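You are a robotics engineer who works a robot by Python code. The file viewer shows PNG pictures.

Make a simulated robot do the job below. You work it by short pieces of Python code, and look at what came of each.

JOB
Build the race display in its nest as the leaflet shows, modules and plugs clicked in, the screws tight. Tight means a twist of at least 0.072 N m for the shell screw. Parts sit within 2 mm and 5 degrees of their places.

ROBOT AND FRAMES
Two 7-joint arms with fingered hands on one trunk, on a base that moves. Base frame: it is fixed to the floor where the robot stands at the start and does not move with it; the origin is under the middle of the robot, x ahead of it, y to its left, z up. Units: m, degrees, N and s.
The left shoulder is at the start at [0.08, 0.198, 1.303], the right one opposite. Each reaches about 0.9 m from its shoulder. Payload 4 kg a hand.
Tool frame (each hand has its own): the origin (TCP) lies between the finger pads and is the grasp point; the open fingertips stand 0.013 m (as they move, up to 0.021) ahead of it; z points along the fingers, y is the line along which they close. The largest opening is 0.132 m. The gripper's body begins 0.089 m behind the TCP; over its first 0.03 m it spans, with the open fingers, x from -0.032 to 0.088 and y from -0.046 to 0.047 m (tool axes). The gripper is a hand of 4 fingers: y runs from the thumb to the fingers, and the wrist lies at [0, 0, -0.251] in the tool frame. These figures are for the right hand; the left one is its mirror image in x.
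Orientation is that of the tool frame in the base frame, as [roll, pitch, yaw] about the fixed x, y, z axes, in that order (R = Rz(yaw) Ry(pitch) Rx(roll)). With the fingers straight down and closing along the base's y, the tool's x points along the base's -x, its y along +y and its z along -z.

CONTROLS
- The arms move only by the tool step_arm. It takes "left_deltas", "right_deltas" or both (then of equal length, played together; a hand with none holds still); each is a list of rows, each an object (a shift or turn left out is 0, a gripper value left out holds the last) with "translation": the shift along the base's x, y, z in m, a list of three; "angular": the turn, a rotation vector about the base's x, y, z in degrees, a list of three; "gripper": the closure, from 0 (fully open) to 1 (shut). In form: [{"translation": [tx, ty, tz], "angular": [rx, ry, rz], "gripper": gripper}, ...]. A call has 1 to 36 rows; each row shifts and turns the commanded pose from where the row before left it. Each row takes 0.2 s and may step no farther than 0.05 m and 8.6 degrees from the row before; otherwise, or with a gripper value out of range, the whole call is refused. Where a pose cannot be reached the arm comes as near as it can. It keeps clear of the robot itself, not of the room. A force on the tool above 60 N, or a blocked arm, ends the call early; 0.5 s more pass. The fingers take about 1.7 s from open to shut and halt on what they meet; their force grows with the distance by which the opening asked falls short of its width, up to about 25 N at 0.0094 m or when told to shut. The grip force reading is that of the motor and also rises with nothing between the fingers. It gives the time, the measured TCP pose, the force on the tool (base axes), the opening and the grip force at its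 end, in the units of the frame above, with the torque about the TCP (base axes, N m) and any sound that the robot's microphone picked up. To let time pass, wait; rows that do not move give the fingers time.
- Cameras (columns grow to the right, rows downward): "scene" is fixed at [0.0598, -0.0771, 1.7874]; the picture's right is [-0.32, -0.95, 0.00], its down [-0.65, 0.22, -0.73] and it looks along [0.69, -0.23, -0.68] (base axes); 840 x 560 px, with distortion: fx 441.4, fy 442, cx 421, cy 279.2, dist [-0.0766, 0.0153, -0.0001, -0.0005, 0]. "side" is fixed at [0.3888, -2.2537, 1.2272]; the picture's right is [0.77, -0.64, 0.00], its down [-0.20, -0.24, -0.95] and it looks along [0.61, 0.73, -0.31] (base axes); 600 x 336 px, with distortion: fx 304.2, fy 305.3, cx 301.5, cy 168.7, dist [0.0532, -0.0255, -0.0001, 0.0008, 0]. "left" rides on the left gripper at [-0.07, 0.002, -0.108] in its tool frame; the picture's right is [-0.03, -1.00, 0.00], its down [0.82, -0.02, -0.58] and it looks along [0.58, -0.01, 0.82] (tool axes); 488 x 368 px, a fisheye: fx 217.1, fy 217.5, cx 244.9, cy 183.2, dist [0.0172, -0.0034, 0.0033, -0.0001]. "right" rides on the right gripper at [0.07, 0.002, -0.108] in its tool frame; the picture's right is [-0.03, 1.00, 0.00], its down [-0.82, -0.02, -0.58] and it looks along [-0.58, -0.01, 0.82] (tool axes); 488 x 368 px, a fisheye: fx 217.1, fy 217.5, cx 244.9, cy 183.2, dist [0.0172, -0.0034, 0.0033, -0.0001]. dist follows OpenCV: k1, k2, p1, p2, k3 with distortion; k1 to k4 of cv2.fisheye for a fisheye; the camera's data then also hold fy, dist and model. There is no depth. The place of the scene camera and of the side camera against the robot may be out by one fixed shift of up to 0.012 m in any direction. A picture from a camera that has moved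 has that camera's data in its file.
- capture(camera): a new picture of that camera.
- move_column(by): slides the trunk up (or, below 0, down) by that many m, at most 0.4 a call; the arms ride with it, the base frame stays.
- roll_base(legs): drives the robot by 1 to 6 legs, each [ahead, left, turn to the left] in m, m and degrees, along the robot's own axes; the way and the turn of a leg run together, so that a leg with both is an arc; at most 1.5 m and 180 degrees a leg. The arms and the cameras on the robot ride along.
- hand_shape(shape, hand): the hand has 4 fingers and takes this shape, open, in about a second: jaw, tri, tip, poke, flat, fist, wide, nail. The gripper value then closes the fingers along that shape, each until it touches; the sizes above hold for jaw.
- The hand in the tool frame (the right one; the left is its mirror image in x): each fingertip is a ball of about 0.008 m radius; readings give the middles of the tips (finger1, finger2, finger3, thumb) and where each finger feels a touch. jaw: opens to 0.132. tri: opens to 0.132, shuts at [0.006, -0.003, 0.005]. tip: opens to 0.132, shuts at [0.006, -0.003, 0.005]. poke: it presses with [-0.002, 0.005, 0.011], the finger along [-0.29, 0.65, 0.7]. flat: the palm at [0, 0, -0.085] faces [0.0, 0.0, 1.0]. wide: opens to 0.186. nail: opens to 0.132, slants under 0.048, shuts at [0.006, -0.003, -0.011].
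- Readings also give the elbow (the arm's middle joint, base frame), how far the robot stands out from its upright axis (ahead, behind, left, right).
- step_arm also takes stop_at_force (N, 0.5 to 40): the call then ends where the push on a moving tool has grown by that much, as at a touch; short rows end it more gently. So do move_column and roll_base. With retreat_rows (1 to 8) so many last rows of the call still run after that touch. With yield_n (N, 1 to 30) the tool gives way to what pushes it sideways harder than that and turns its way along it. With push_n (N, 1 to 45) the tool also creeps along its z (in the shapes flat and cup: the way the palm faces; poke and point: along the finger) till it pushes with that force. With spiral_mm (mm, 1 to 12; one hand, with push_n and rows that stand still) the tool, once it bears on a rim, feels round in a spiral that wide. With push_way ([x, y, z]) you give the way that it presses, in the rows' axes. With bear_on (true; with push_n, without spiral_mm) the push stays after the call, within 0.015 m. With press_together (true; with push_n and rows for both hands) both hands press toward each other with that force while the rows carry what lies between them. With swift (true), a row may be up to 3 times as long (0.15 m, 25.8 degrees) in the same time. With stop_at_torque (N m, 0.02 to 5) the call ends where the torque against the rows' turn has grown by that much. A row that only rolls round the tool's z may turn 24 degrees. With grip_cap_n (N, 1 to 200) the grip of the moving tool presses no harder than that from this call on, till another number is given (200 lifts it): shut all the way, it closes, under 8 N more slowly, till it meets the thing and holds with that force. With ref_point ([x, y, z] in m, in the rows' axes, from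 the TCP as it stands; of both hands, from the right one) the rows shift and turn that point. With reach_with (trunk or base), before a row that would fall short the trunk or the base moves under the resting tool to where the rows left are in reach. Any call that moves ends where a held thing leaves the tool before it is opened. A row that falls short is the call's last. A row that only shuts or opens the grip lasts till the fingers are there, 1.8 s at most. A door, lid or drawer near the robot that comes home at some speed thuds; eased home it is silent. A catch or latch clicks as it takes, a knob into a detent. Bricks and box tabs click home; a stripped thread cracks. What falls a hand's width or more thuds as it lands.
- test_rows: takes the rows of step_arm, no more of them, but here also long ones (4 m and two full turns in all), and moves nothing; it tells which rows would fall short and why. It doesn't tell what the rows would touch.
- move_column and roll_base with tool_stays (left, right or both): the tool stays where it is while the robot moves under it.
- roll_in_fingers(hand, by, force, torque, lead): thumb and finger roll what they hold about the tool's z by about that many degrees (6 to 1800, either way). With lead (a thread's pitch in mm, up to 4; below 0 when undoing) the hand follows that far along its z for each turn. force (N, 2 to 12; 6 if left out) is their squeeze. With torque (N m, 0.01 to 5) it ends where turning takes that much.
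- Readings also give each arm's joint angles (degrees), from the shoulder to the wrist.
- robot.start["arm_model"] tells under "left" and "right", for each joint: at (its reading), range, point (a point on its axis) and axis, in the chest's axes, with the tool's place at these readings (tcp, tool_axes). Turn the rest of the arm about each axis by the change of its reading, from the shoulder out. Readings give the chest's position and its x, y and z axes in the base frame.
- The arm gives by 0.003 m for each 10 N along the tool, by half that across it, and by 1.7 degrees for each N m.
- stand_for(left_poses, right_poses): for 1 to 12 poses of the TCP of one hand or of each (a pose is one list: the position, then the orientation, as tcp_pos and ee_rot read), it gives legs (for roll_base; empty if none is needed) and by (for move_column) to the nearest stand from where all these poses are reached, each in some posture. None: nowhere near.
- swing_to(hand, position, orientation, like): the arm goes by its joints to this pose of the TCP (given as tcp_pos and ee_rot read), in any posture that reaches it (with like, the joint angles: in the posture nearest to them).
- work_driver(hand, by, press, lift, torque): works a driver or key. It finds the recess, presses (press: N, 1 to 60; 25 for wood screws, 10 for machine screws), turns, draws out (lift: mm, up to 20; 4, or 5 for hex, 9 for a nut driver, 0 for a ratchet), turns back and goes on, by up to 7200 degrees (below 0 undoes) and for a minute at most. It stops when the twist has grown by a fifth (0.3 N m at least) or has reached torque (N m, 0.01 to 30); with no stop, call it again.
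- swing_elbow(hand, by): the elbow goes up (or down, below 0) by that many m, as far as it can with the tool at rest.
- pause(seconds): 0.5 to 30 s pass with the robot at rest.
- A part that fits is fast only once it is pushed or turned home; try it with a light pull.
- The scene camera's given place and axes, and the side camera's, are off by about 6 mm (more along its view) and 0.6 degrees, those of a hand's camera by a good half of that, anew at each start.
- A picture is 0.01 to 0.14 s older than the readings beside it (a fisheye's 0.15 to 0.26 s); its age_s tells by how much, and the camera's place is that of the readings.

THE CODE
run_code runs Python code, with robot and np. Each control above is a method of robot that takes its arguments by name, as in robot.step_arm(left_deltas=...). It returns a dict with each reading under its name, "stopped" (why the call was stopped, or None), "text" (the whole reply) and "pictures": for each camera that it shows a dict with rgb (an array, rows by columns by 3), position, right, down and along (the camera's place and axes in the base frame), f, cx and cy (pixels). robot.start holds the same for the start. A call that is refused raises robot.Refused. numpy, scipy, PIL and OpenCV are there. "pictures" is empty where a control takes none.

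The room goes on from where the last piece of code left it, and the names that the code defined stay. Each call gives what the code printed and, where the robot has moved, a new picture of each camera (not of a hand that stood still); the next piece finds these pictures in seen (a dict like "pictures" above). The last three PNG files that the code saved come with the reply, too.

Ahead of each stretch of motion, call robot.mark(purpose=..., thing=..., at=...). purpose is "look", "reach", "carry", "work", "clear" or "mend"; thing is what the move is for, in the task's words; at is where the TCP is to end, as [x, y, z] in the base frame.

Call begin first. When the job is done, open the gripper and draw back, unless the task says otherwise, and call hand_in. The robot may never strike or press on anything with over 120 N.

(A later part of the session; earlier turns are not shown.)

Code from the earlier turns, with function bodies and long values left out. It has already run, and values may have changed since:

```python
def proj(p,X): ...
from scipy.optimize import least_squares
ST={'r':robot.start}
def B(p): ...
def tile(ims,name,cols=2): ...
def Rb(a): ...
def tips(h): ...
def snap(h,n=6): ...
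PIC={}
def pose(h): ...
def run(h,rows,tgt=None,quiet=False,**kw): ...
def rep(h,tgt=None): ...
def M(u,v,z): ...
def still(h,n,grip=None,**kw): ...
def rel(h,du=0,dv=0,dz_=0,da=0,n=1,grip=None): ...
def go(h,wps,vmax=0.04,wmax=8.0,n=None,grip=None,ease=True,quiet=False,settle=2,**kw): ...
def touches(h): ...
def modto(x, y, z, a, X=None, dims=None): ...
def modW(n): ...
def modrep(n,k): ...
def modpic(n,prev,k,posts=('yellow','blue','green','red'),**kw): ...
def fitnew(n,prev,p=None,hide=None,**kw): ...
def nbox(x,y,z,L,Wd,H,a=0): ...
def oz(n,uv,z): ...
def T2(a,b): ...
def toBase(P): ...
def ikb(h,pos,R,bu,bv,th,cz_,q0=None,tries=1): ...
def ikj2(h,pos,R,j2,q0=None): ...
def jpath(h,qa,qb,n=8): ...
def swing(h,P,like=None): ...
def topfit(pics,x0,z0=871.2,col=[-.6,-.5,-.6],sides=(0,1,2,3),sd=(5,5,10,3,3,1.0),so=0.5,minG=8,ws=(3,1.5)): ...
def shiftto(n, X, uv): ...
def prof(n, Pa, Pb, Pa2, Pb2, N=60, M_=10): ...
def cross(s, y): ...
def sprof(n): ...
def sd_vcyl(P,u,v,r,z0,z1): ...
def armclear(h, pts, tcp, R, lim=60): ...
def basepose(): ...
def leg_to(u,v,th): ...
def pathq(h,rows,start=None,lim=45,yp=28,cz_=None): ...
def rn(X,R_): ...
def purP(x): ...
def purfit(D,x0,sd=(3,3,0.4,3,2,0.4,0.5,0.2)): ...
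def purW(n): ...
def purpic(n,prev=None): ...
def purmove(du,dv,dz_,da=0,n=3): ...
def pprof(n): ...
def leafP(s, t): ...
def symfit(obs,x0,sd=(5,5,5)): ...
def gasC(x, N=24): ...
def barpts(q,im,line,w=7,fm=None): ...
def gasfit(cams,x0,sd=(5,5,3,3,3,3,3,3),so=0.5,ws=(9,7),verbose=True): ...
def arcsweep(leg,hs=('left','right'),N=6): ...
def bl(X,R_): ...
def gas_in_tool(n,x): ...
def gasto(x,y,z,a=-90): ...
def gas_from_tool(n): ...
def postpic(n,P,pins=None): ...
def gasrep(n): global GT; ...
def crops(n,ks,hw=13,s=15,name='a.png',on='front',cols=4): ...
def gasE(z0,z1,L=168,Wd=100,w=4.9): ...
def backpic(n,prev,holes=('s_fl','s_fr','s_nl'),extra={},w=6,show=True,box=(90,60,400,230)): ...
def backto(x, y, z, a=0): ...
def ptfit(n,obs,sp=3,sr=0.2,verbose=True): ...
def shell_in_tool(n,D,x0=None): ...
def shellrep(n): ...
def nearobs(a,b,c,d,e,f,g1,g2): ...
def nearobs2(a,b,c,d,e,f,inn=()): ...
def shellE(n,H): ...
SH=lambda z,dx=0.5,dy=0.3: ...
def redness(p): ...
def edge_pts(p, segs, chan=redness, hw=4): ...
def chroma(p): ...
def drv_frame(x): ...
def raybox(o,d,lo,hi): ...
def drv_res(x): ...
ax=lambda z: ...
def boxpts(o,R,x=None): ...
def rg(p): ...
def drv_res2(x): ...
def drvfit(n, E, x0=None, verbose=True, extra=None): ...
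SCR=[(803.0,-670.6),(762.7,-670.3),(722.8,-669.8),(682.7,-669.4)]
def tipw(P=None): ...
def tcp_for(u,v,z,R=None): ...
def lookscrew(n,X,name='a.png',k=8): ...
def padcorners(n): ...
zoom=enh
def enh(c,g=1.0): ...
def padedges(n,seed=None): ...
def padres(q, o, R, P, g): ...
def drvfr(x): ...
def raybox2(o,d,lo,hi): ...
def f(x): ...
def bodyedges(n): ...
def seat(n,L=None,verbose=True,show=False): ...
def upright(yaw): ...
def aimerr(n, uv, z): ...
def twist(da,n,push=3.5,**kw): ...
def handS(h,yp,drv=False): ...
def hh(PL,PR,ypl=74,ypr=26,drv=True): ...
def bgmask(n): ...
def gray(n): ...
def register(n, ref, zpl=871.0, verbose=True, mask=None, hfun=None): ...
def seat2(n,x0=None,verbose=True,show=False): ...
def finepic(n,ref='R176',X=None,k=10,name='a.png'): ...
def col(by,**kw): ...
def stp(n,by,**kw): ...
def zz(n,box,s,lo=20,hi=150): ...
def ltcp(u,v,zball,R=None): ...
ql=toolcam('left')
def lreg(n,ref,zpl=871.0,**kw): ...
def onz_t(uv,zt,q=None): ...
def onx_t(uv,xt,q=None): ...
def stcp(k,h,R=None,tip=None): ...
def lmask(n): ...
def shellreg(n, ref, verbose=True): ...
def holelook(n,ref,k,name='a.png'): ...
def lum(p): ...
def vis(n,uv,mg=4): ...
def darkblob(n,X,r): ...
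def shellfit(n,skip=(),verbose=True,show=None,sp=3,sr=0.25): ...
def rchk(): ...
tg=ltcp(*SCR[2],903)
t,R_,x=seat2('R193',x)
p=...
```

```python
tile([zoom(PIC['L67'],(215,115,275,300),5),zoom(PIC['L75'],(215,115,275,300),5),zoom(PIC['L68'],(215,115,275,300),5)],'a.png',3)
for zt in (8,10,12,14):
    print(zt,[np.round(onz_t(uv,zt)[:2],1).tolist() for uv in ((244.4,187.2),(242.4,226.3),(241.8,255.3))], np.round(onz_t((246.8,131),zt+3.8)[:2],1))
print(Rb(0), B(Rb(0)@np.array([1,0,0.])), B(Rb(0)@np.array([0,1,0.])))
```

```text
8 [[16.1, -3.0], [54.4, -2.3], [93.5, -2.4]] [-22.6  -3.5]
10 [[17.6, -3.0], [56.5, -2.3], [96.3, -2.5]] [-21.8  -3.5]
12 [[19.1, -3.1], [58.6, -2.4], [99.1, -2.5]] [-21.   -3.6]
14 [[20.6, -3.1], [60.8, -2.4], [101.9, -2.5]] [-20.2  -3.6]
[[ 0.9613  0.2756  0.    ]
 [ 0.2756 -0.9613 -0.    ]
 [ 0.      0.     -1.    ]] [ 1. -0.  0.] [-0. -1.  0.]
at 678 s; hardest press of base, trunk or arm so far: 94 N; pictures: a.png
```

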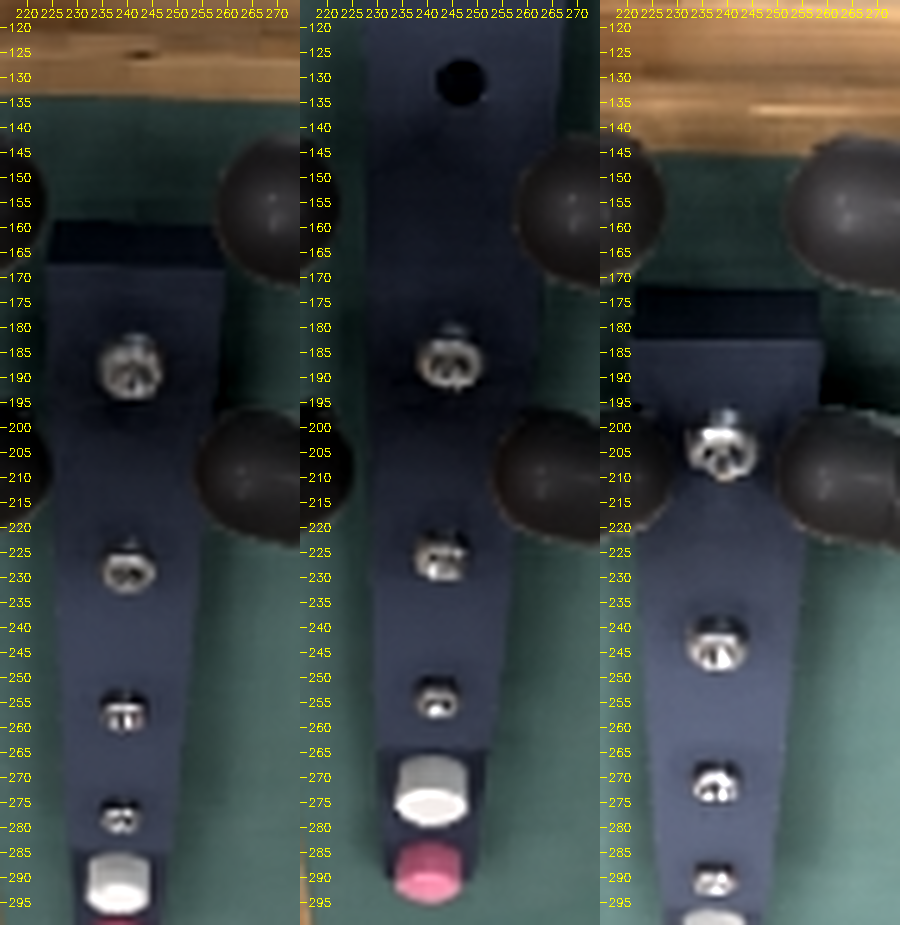

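```python
def rowfit(pxs,idx,dzs=None):
    # row of screws at 40 mm pitch; returns tool x,y of idx 0 and zt of the head tops
    dzs=np.zeros(len(pxs)) if dzs is None else np.array(dzs)
    def f(x):
        P=np.array([[x[0]+40.05*i*np.cos(x[3]),x[1]+40.05*i*np.sin(x[3]),x[2]+d] for i,d in zip(idx,dzs)])*1e-3
        return (proj(ql,P)-np.array(pxs)).ravel()
    s=least_squares(f,[18,0,5,0.]); return np.round(s.x[:3],1),np.round(np.degrees(s.x[3]),2),np.round(s.fun,1)
print('L67',rowfit([(240.6,188.8),(240,228.7),(239.1,257),(238.6,278)],[0,1,2,3]))
print('L68',rowfit([(239.3,205),(238,244),(237.6,271.5),(237.2,291)],[0,1,2,3]))
print('L75',rowfit([(246.8,131),(244.4,187.2),(242.4,226.3),(241.8,255)],[-1,0,1,2],[2.5,0,0,0]))
```

```text
L67 (array([19. , -0.5,  9.8]), np.float64(0.4), array([ 0.1,  0.1, -0.2, -0.2,  0. ,  0.1,  0.1,  0. ]))
L68 (array([20.5,  0.1, -5.3]), np.float64(0.7), array([-0.1, -0.1,  0.2,  0.2, -0. , -0. , -0.1, -0.1]))
L75 (array([18.6, -3.1, 11.8]), np.float64(0.62), array([-0.1,  0.2,  0. , -0.5,  0.3,  0.1, -0.3,  0.2]))
at 678 s; hardest press of base, trunk or arm so far: 94 N; pictures: none, as the robot has not moved
```

```python
rows=rel('left',0.6,2.7,-8,n=1,grip=0.9)+rel('left',0,0,-5,n=1,grip=0.91)+rel('left',0,0,-2.7,n=1)+rel('left',n=2)
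r=run('left',rows); rchk()
PIC['L76']=snap('left',6)
tile([zoom(PIC['L68'],(205,125,285,300),5),zoom(PIC['L76'],(205,125,285,300),5)],'a.png',2)
```

```text
t=679.1 left cam [ 704.8 -667.5  879.6] [ 0.03 -0.19 -0.24] | read [ 704.8 -667.3  880. ] [ 0.  -0.2 -0.2]
   F [ 0.5  0.4 -0.2] T [0.01, 0.03, 0.0] open 0.0117 grip 0.1 q [-37.4, 25.3, 0.8, 73.2, 137.6, 122.5, 92.8]
   > left_mean force: [0.07, 0.5, -0.32]
   > right_mean force: [0.02, 0.21, -3.33]
   > right_touch: [[0.0146, 0.0176, 0.013], [-0.0141, 0.0149, 0.0127], [-0.0141, -0.0144, 0.0119], [0.0183, -0.0128, 0.004]]
   > hardest press of base, trunk or arm so far: 94 N
   R tips [[17.8, 18.0, 4.8], [-18.2, 15.5, 5.3], [-18.3, -16.2, 3.3], [19.7, -12.8, 2.5]] grip 24.9 F [-1.3, 0.2, -2.7]
at 679 s; hardest press of base, trunk or arm so far: 94 N; pictures: scene, left, side, a.png
```

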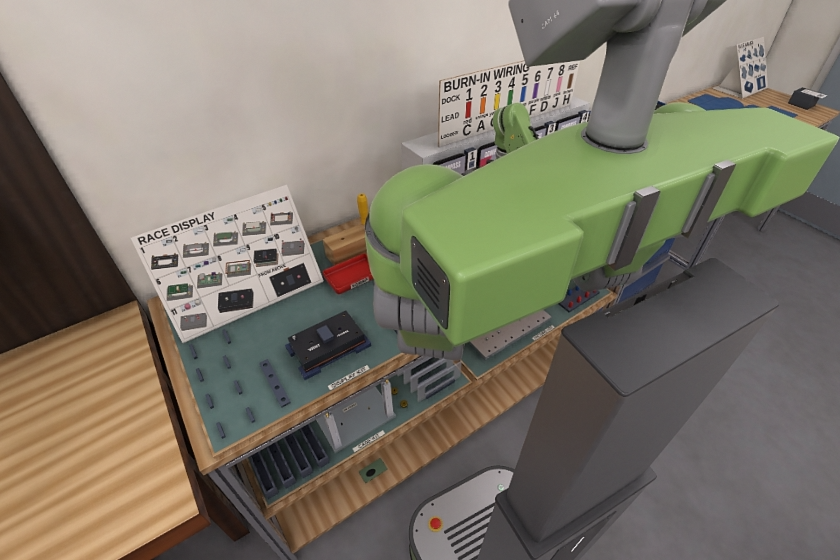

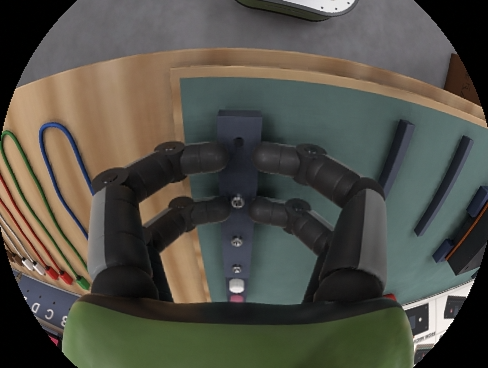

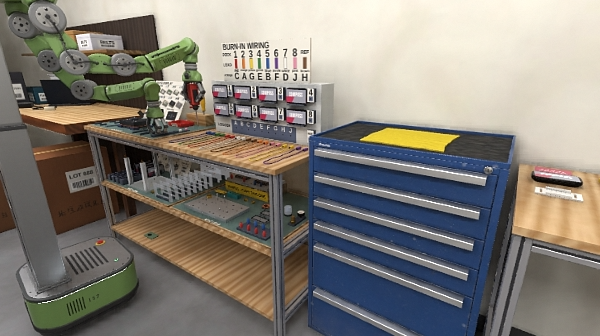

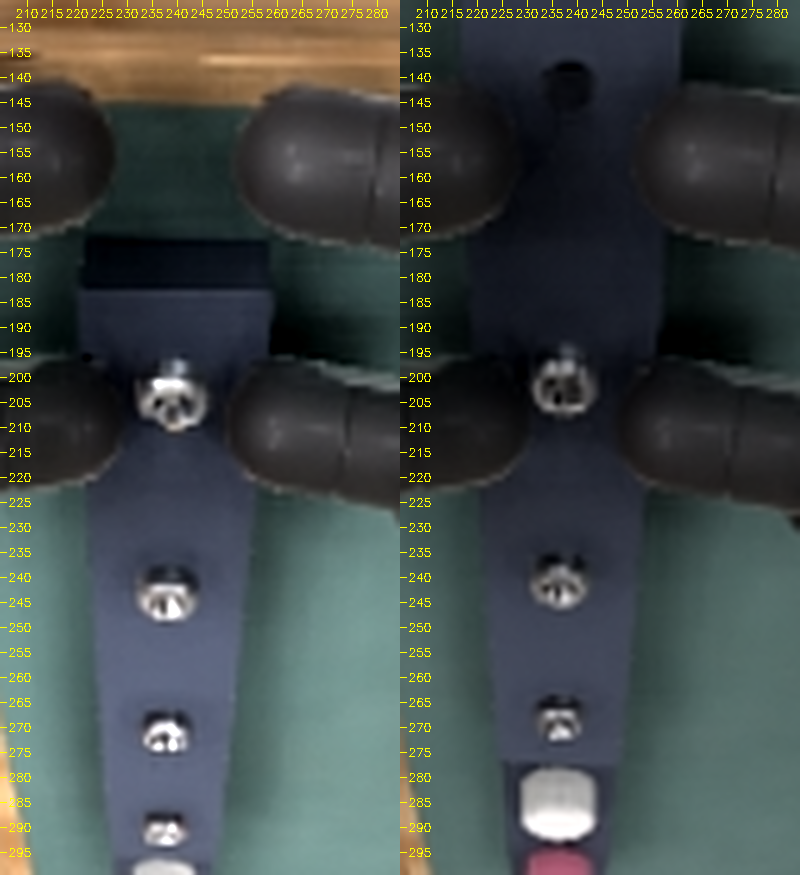

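```python
r=run('left',rel('left',0,-0.7,0,n=1)+rel('left',n=2),push_n=2,quiet=True); rep('left')
r=still('left',1,grip=1,grip_cap_n=5,push_n=2); print(np.round(tips('left')*1000,1).tolist())
T=tips('left')*1000; gap=T[1,1]-T[2,1]; print('gap',gap)
if 18<gap<22:
    p,R=pose('left')
    robot.mark(purpose='carry',thing='screw',at=stcp((-1,1),5).tolist())
    r=run('left',rel('left',0,0,6,n=2)+rel('left',0,0,16,n=2)+rel('left',n=2))
rchk()
PIC['L77']=snap('left',6)
tile([zoom(PIC['L71'],(215,160,265,230),10),zoom(PIC['L77'],(215,160,265,230),10)],'a.png',2)
```

```text
t=680.1 left cam [ 705.7 -668.   877.9] [-0.01 -0.16 -0.25] | read [ 705.5 -667.6  877.7] [-0.  -0.2 -0.3]
   F [-1.4  0.4  2.4] T [0.01, 0.0, -0.03] open 0.0118 grip 0.0 q [-37.4, 25.6, 0.5, 72.7, 138.0, 121.9, 93.2]
   > left_mean force: [-0.26, -0.24, 0.78]
   > left_touch: [-, [0.0179, 0.0118, -0.003], -, [-0.0188, -0.0086, -0.0033]]
   > right_mean force: [-0.09, -0.08, -3.11]
   > right_touch: [[0.0143, 0.0174, 0.0122], [-0.0134, 0.0152, 0.0131], [-0.0137, -0.0141, 0.0115], [0.018, -0.0124, 0.0037]]
   > hardest press of base, trunk or arm so far: 94 N
t=680.8 left cam [ 704.4 -668.   878. ] [ 0.07 -0.3  -0.14] | read [ 705.9 -667.5  878.2] [-0.  -0.3 -0.3]
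   F [0.4 0.1 2.1] T [0.0, 0.0, -0.02] open 0.0004 grip 1.9 q [-37.4, 25.5, 0.6, 72.9, 137.9, 121.9, 93.3]
   > left_touch: [-, [0.0171, 0.0045, -0.006], [0.017, -0.0042, -0.0055], -]
   > right_touch: [[0.0141, 0.0169, 0.0132], [-0.0139, 0.0154, 0.0132], [-0.0139, -0.0141, 0.012], [0.0181, -0.0128, 0.0046]]
   > hardest press of base, trunk or arm so far: 94 N
[[-18.3, 7.3, -11.2], [18.0, 11.5, -10.4], [17.6, -9.9, -10.0], [-18.1, -7.3, -11.1]]
gap 21.4
t=682.2 left cam [ 702.6 -668.5  900.1] [ 0.   -0.15 -0.26] | read [ 704.7 -668.4  900. ] [-0.1 -0.2 -0.3]
   F [ 0.3  0.5 -0.5] T [0.0, 0.0, -0.02] open 0.001 grip 4.7 q [-37.5, 24.5, 3.0, 75.3, 134.2, 128.1, 89.6]
   > left_mean force: [0.28, 0.27, -0.04]
   > left_touch: [-, [0.0159, 0.0049, -0.0042], [0.0162, -0.0037, -0.0039], -]
   > right_mean force: [0.19, 0.18, -3.38]
   > right_touch: [[0.0136, 0.0169, 0.0135], [-0.0141, 0.0148, 0.0129], [-0.0138, -0.0137, 0.0116], [0.0178, -0.012, 0.0046]]
   > hardest press of base, trunk or arm so far: 94 N
   R tips [[17.8, 18.0, 4.8], [-18.2, 15.5, 5.3], [-18.3, -16.2, 3.3], [19.7, -12.8, 2.5]] grip 25.0 F [0.1, -0.1, -2.9]
at 682 s; hardest press of base, trunk or arm so far: 94 N; pictures: scene, left, side, a.png
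```

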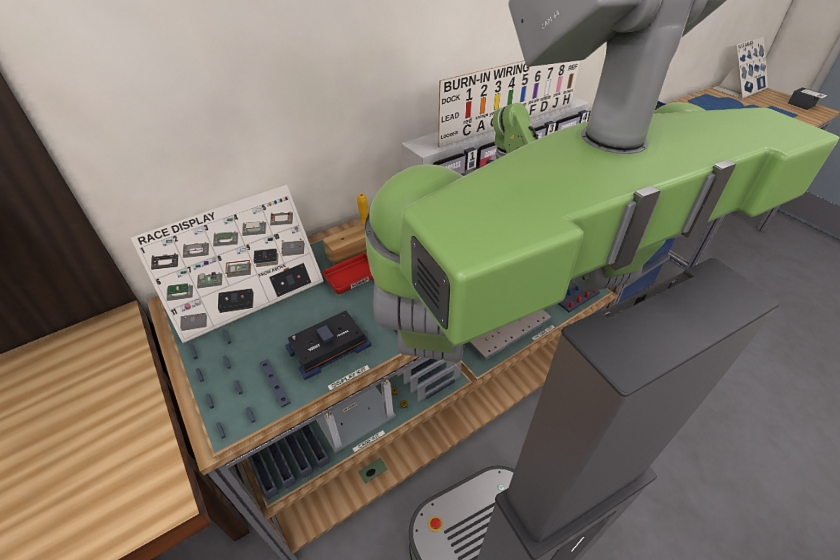

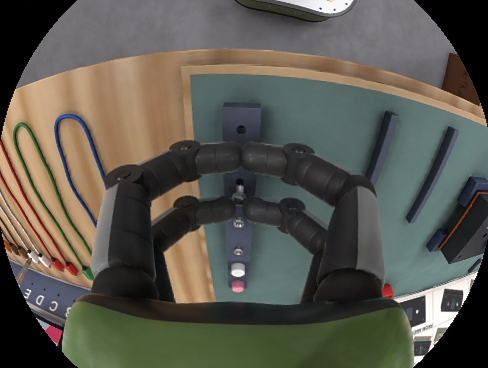

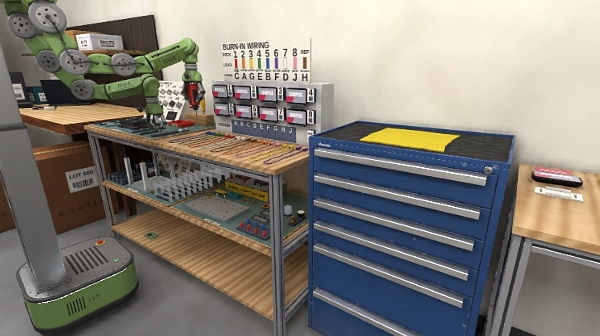

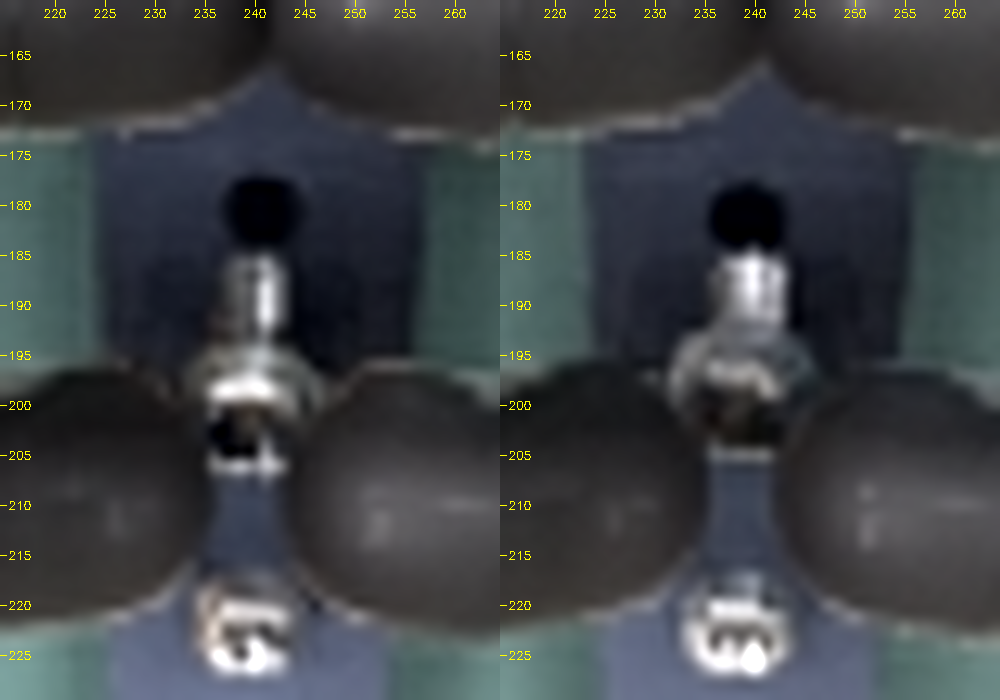

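```python
tg=stcp((-1,1),5)+M(-1.5,0.8,0); p,R=pose('left')
r=go('left',[(M(708,-640,950),Rb(0)),(M(722,-290,955),None),(tg+[0,0,0.012],None),(tg,None)],settle=2)
rchk()
PIC['L78']=snap('left',6)
tile([zoom(PIC['L72'],(215,160,265,230),10),zoom(PIC['L73'],(215,160,265,230),10),zoom(PIC['L78'],(215,160,265,230),10)],'a.png',3)
tile([zoom(PIC['L78'],(200,150,340,280),6)],'b.png',1)
```

```text
t=686.3 left cam [ 725.2 -234.1  933.7] [-0.01  0.12 -0.03] | read [ 726.1 -233.4  933.4] [-0.1  0.1 -0. ] | aim [ 723.  -233.9  931.2] [ 0.  0. -0.]
   F [-0.7 -0.4  0.9] T [0.04, 0.01, 0.02] open 0.0009 grip 4.6 q [21.4, -6.8, 29.8, 90.3, 118.7, 149.5, 15.0]
   > left_mean force: [0.17, 0.01, -0.12]
   > left_touch: [-, [0.0154, 0.0046, -0.0036], [0.0168, -0.0037, -0.0044], -]
   > right_mean force: [-0.34, -0.04, -2.99]
   > right_touch: [[0.014, 0.0172, 0.0127], [-0.0143, 0.0145, 0.0123], [-0.0141, -0.0144, 0.0115], [0.0176, -0.0119, 0.0035]]
   > hardest press of base, trunk or arm so far: 94 N
   R tips [[17.8, 18.0, 4.8], [-18.2, 15.5, 5.3], [-18.3, -16.2, 3.3], [19.7, -12.8, 2.5]] grip 24.7 F [0.1, -0.7, -3.7]
at 686 s; hardest press of base, trunk or arm so far: 94 N; pictures: scene, left, side, a.png, b.png
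```

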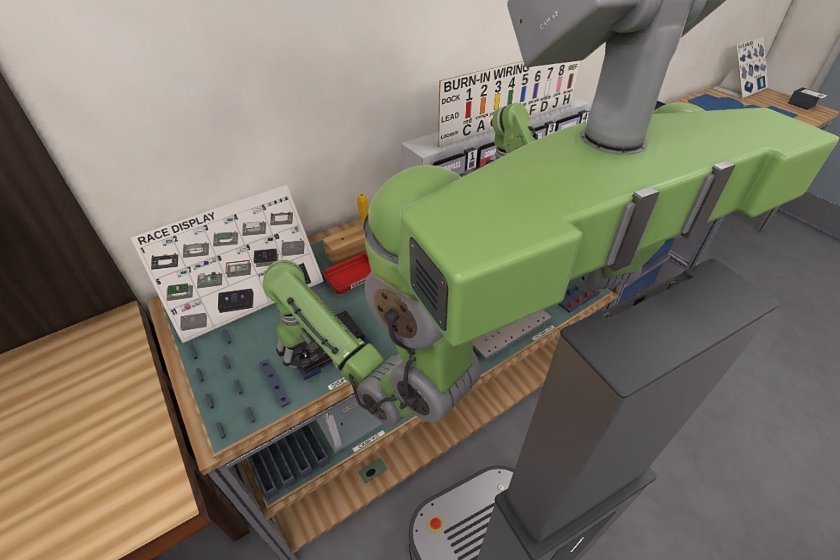

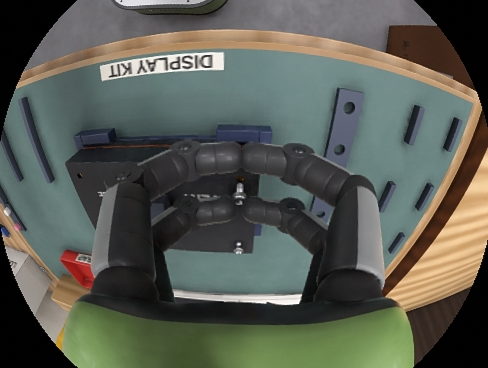

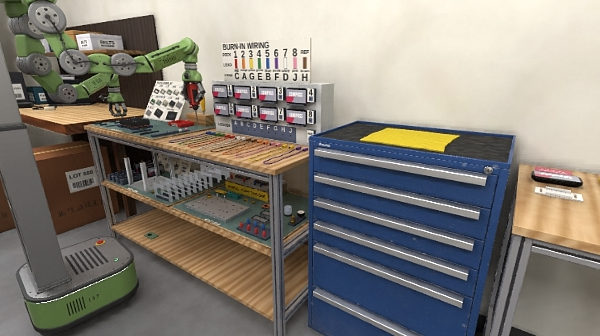

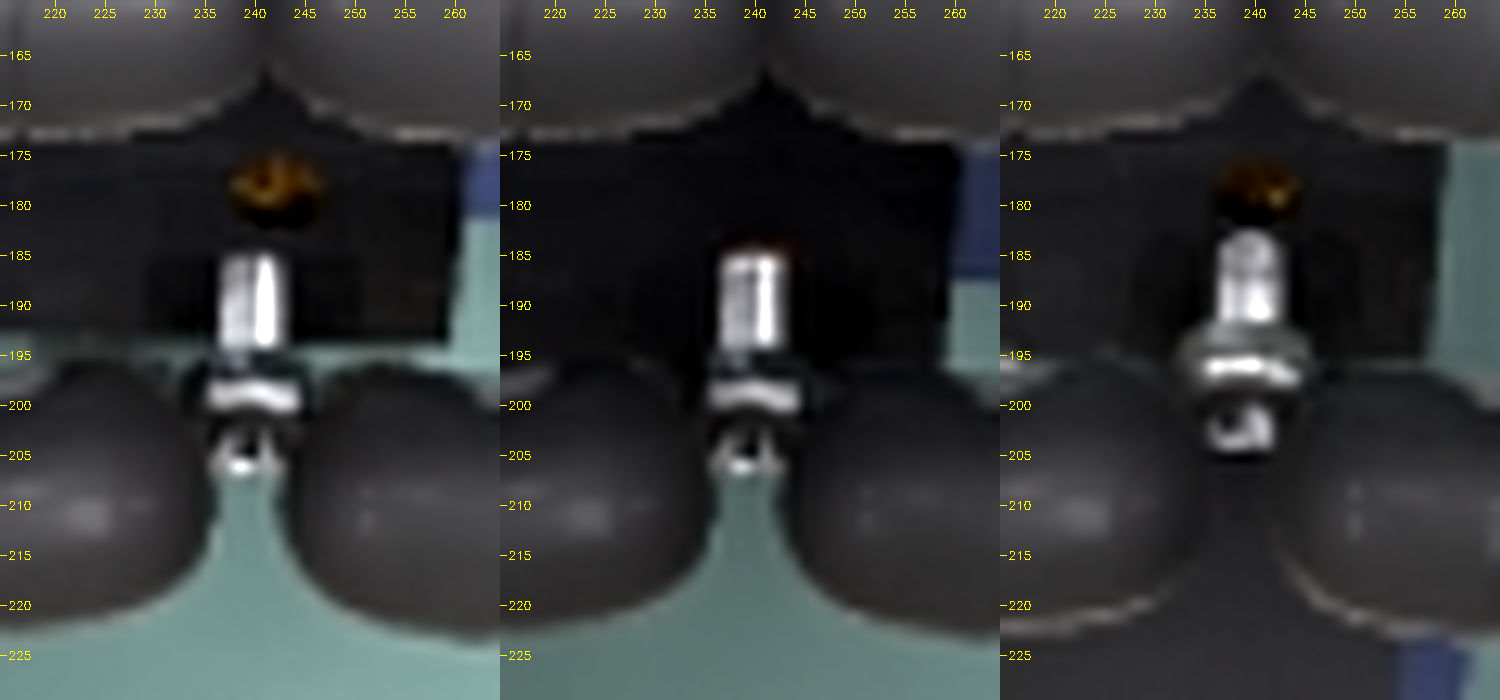

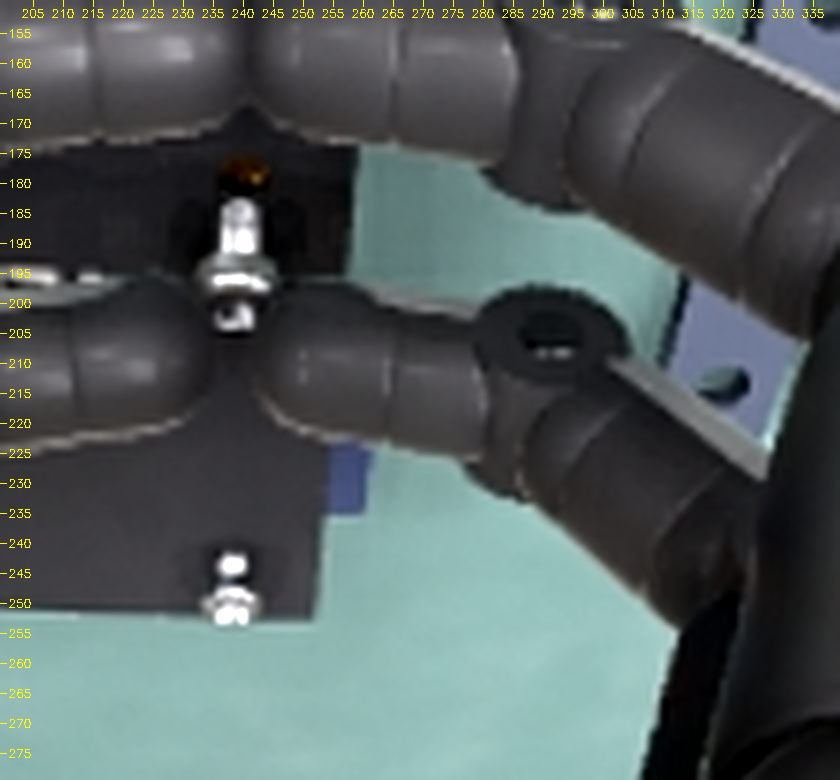

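```python
for off in (0,2,3):
    print(off,'L72',np.round(onz_t((242.1,178.7),930.6-917+off),1),'L73',np.round(onz_t((240.2,186.5),924.5-917+off),1),'L78',np.round(onz_t((240.4,178.7),933.5-917+off),1),'far hole',np.round(onz_t((238.2,243.3),933.5-917+off),1))
print('tip1',onz_t((239.9,187),9.2),'tip2',onz_t((239.5,185.1),9.2))
print('head1',onz_t((239.5,202.2),-5.5),'head2',onz_t((238.8,199.6),-5.5))
```

```text
0 L72 [13.1 -1.3 13.6] L73 [15.3 -0.2  7.5] L78 [15.1 -0.1 16.5] far hole [86.5  1.1 16.5]
2 L72 [14.4 -1.3 15.6] L73 [16.7 -0.2  9.5] L78 [16.4 -0.1 18.5] far hole [89.   1.2 18.5]
3 L72 [15.1 -1.3 16.6] L73 [17.5 -0.2 10.5] L78 [17.1 -0.1 19.5] far hole [90.2  1.2 19.5]
tip1 [16.9508  0.0269  9.2   ] tip2 [15.3636  0.3156  9.2   ]
head1 [18.0017 -0.1242 -5.5   ] head2 [15.8863  0.3327 -5.5   ]
at 686 s; hardest press of base, trunk or arm so far: 94 N; pictures: none, as the robot has not moved
```

```python
r=run('left',rel('left',1.0,0.3,-5.5,n=2)+rel('left',n=2))
PIC['L79']=snap('left',6)
tile([zoom(PIC['L73'],(220,165,265,215),14,0,90),zoom(PIC['L79'],(220,165,265,215),14,0,90)],'a.png',2)
```

```text
t=687.1 left cam [ 726.2 -233.6  925.9] [-0.03  0.19 -0.16] | read [ 727.3 -232.5  927.8] [ 0.   0.2 -0. ]
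   F [-0.9 -0.5 -0.4] T [0.0, 0.03, -0.01] open 0.0009 grip 5.1 q [21.4, -6.0, 28.0, 90.4, 120.5, 147.3, 16.9]
   > left_mean force: [0.1, 0.26, -0.13]
   > left_touch: [-, [0.0152, 0.0051, -0.0043], [0.0174, -0.0043, -0.0035], -]
   > right_mean force: [0.33, 0.36, -3.43]
   > right_touch: [[0.0136, 0.0166, 0.0128], [-0.0139, 0.015, 0.012], [-0.014, -0.014, 0.0124], [0.0182, -0.0121, 0.0041]]
   > hardest press of base, trunk or arm so far: 94 N
at 687 s; hardest press of base, trunk or arm so far: 94 N; pictures: scene, left, side, a.png
```

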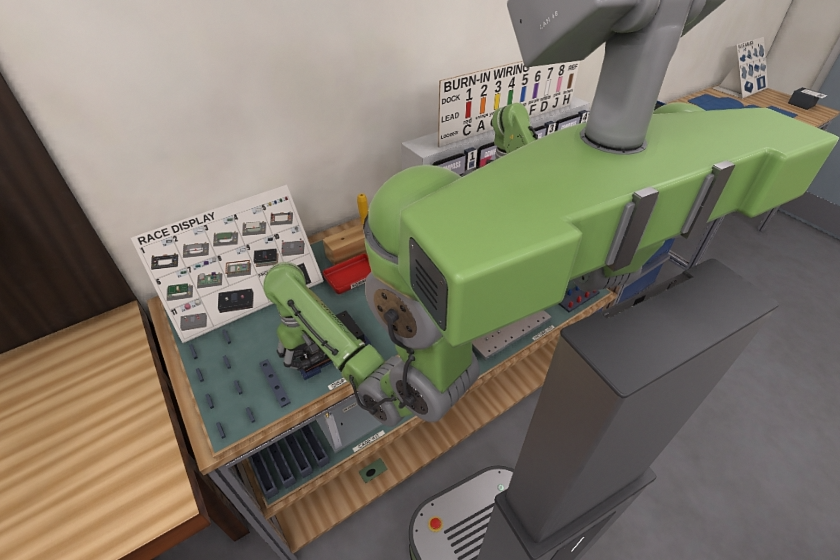

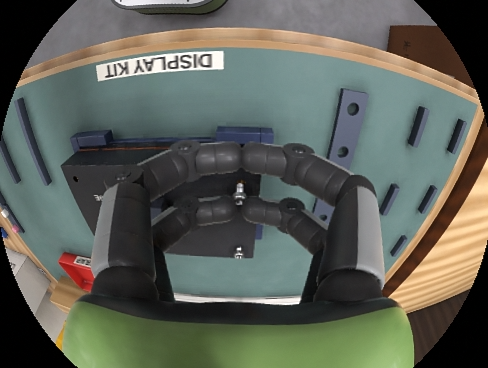

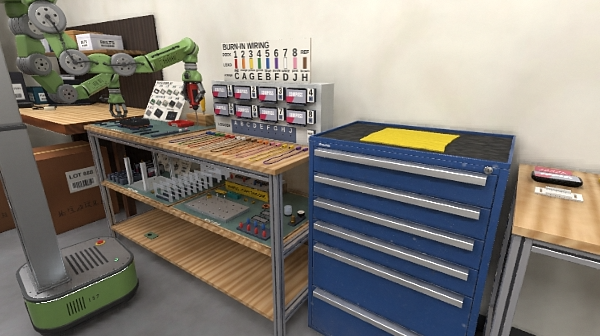

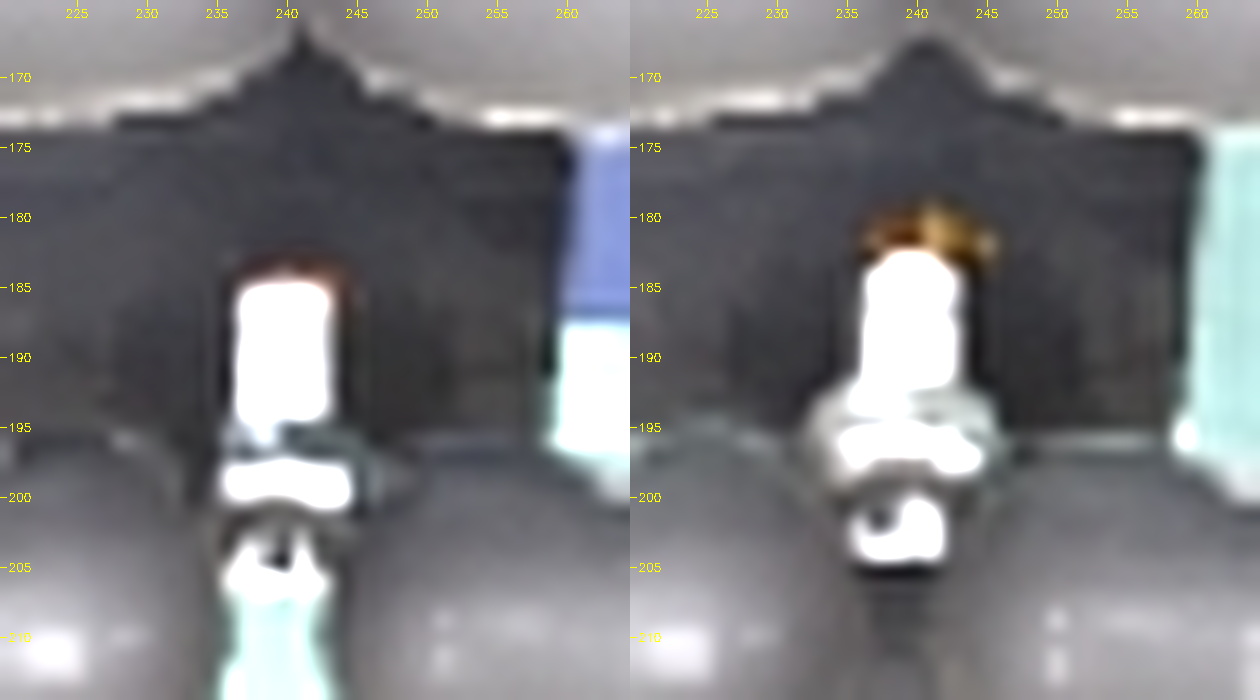

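```python
rows=rel('left',-0.7,0.6,-1,n=1)+rel('left',0,0,-8.5,n=7)
r=run('left',rows,stop_at_force=1.5); rchk()
PIC['L80']=snap('left',6)
tile([zoom(PIC['L74'],(220,165,265,215),14),zoom(PIC['L80'],(220,165,265,215),14)],'a.png',2)
```

```text
t=689.0 left cam [ 725.8 -232.4  918.4] [-0.04  0.17 -0.04] | read [ 726.3 -232.4  919. ] [ 0.   0.2 -0.1]
   F [ 0.1 -0.7 -1. ] T [-0.03, 0.01, -0.02] open 0.0006 grip 5.5 q [21.5, -5.4, 26.0, 90.6, 122.6, 144.7, 18.9]
   > left_touch: [-, [0.0158, 0.0044, -0.0028], [0.0158, -0.0034, -0.0047], -]
   > right_touch: [[0.0139, 0.0171, 0.0125], [-0.0141, 0.0148, 0.0128], [-0.0138, -0.0136, 0.0121], [0.0182, -0.0124, 0.0042]]
   > hardest press of base, trunk or arm so far: 94 N
   > stopped in row 7 (left hand): the force on the tool changed by as much as was asked; the commanded pose now lies on the row's line, as far along as the tool got
   R tips [[17.8, 18.0, 4.8], [-18.2, 15.5, 5.3], [-18.3, -16.2, 3.3], [19.7, -12.8, 2.5]] grip 24.6 F [-0.1, 0.1, -3.4]
at 689 s; hardest press of base, trunk or arm so far: 94 N; pictures: scene, left, side, a.png
```

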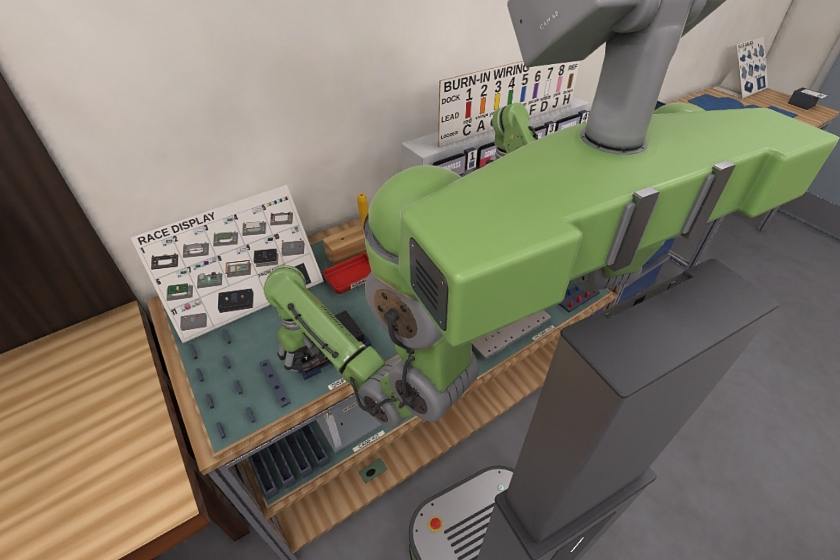

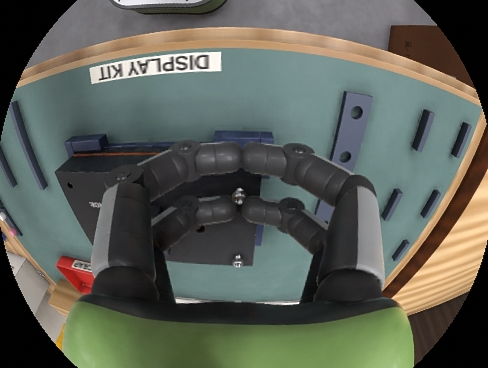

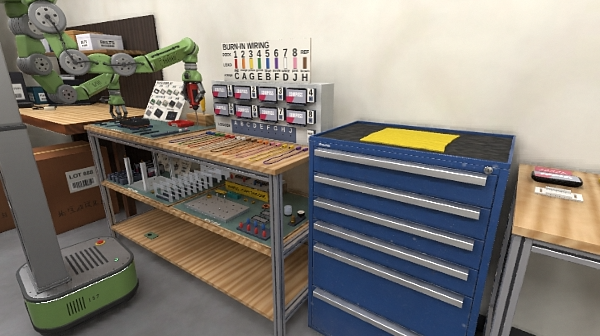

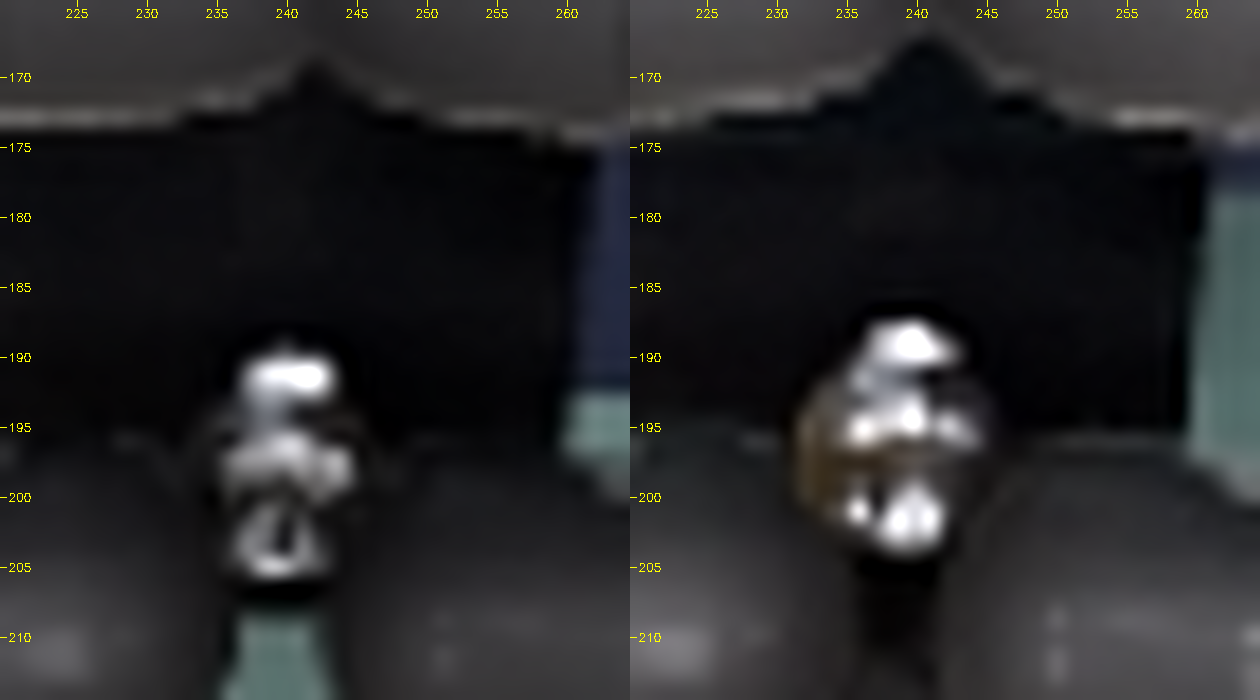

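```python
def release_and_fetch(tg,tag):
    p,R=pose('left')
    robot.mark(purpose='clear',thing='screw',at=(p+[0,0,0.035]).tolist())
    still('left',1,grip=0.89,quiet=True)
    run('left',rel('left',0,0,8,n=1,grip=0.87),quiet=True)
    robot.mark(purpose='reach',thing='screw',at=tg.tolist())
    p,R=pose('left'); u=B(tg)[0]*1000
    go('left',[(p+[0,0,0.028],Rb(0)),(M(u,-590,953),None),(tg+[0,0,0.02],None),(tg,None)],grip=0.87)
    rchk(); PIC[tag]=snap('left',6)
release_and_fetch(ltcp(*SCR[1],903)+M(0,1.8,-1.5),'L81')
tile([zoom(PIC['L75'],(215,75,275,300),4),zoom(PIC['L81'],(215,75,275,300),4)],'a.png',2)
PIC['R194']=snap('right',8); t,R_,x=seat2('R194',x)
```

```text
t=695.4 left cam [ 744.6 -668.5  893.3] [-0.03 -0.21  0.1 ] | read [ 744.5 -669.2  892.9] [-0.2 -0.3  0.1] | aim [ 743.9 -668.8  890.5] [-0.  0. -0.]
   F [ 0.2  0.7 -0.5] T [0.02, 0.0, 0.0] open 0.0161 grip 0.1 q [-34.5, 31.7, 0.3, 65.3, 138.9, 119.9, 91.5]
   > left_mean force: [0.29, -0.18, 0.08]
   > right_mean force: [-0.02, -0.19, -3.27]
   > right_touch: [[0.0143, 0.017, 0.0133], [-0.0136, 0.0149, 0.0124], [-0.0144, -0.0148, 0.0124], [0.0178, -0.012, 0.004]]
   > hardest press of base, trunk or arm so far: 94 N
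   R tips [[17.8, 18.0, 4.8], [-18.2, 15.5, 5.3], [-18.3, -16.2, 3.3], [19.7, -12.8, 2.5]] grip 25.1 F [-0.5, 1.0, -3.4]
R194 [  0.85   1.36 -85.81   1.05   3.14 -41.99] med res 0.28 tip [  3.3  -6.1 135.1] px [236.3 103.7]
at 695 s; hardest press of base, trunk or arm so far: 94 N; pictures: scene, left, side, a.png
```

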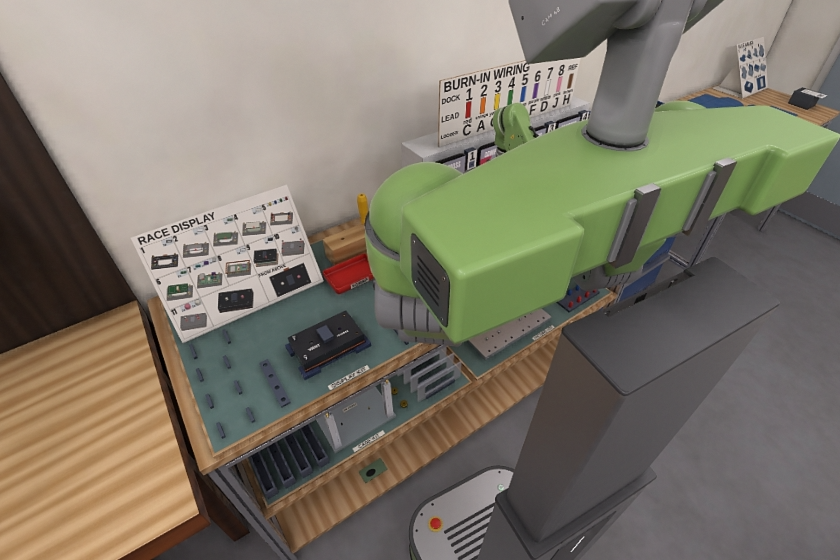

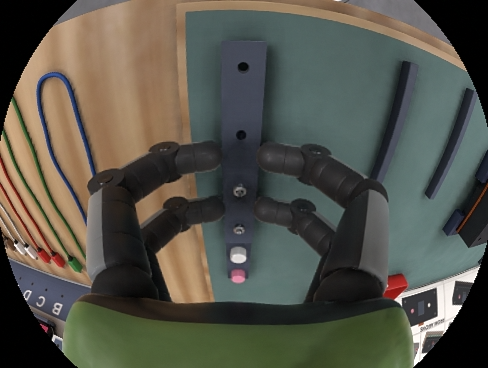

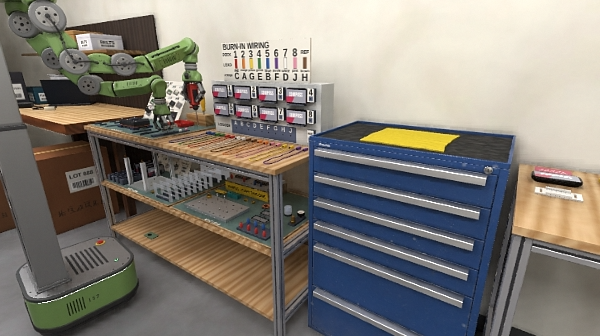

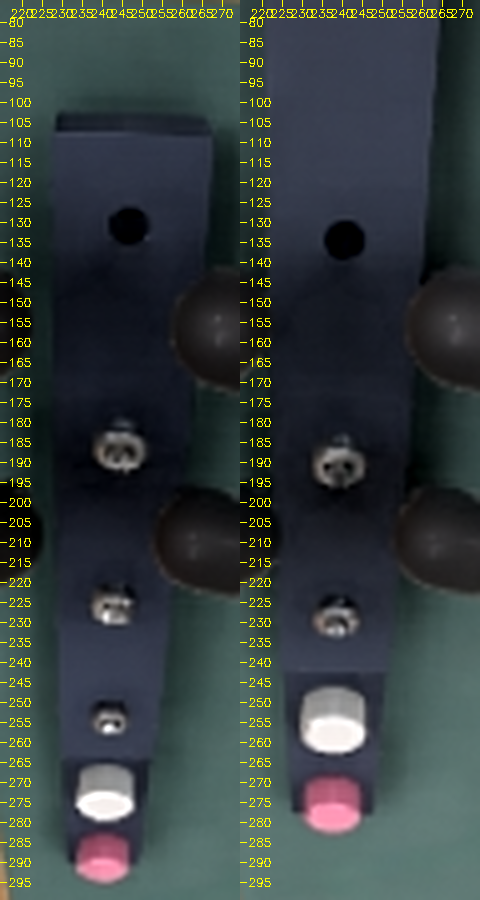

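```python
f=rowfit([(243.3,66.5),(240.6,134.5),(239.1,191),(238.3,229.7)],[-2,-1,0,1],[2.5,2.5,0,0]); print(f)
hx,hy,hz=f[0]
du=hx-19.6+0.6; dv=-(hy-0.0); dz=-(hz+5.3-1.2)
print(du,dv,dz)
if abs(du)<3 and abs(dv)<3 and -17<dz<-10:
    rows=rel('left',du,dv,dz*0.5,n=1,grip=0.9)+rel('left',0,0,dz*0.33,n=1,grip=0.91)+rel('left',0,0,dz*0.17,n=1)+rel('left',n=2)
    r=run('left',rows); PIC['L82']=snap('left',6)
    tile([zoom(PIC['L68'],(215,175,265,255),10),zoom(PIC['L76'],(215,175,265,255),10),zoom(PIC['L82'],(215,175,265,255),10)],'a.png',3)
```

```text
(array([19.4,  0.5,  8.4]), np.float64(0.72), array([-0.2,  0.1,  0.2, -0. ,  0.1, -0.4, -0.2,  0.4]))
0.39999999999999714 -0.5 -12.5
t=696.6 left cam [ 742.8 -668.3  880.1] [-0.05 -0.16  0.09] | read [ 744.3 -668.9  879.3] [-0.2 -0.2  0.1]
   F [0.5 0.5 0.2] T [-0.02, -0.02, 0.03] open 0.0107 grip 0.1 q [-34.5, 32.3, -0.9, 63.7, 140.8, 116.4, 93.5]
   > left_mean force: [-0.09, 0.59, -0.19]
   > right_mean force: [-0.29, -0.56, -3.54]
   > right_touch: [[0.0138, 0.0172, 0.0138], [-0.0146, 0.0144, 0.0118], [-0.0133, -0.0142, 0.0122], [0.0178, -0.0115, 0.0041]]
   > hardest press of base, trunk or arm so far: 94 N
at 697 s; hardest press of base, trunk or arm so far: 94 N; pictures: scene, left, side, a.png
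```

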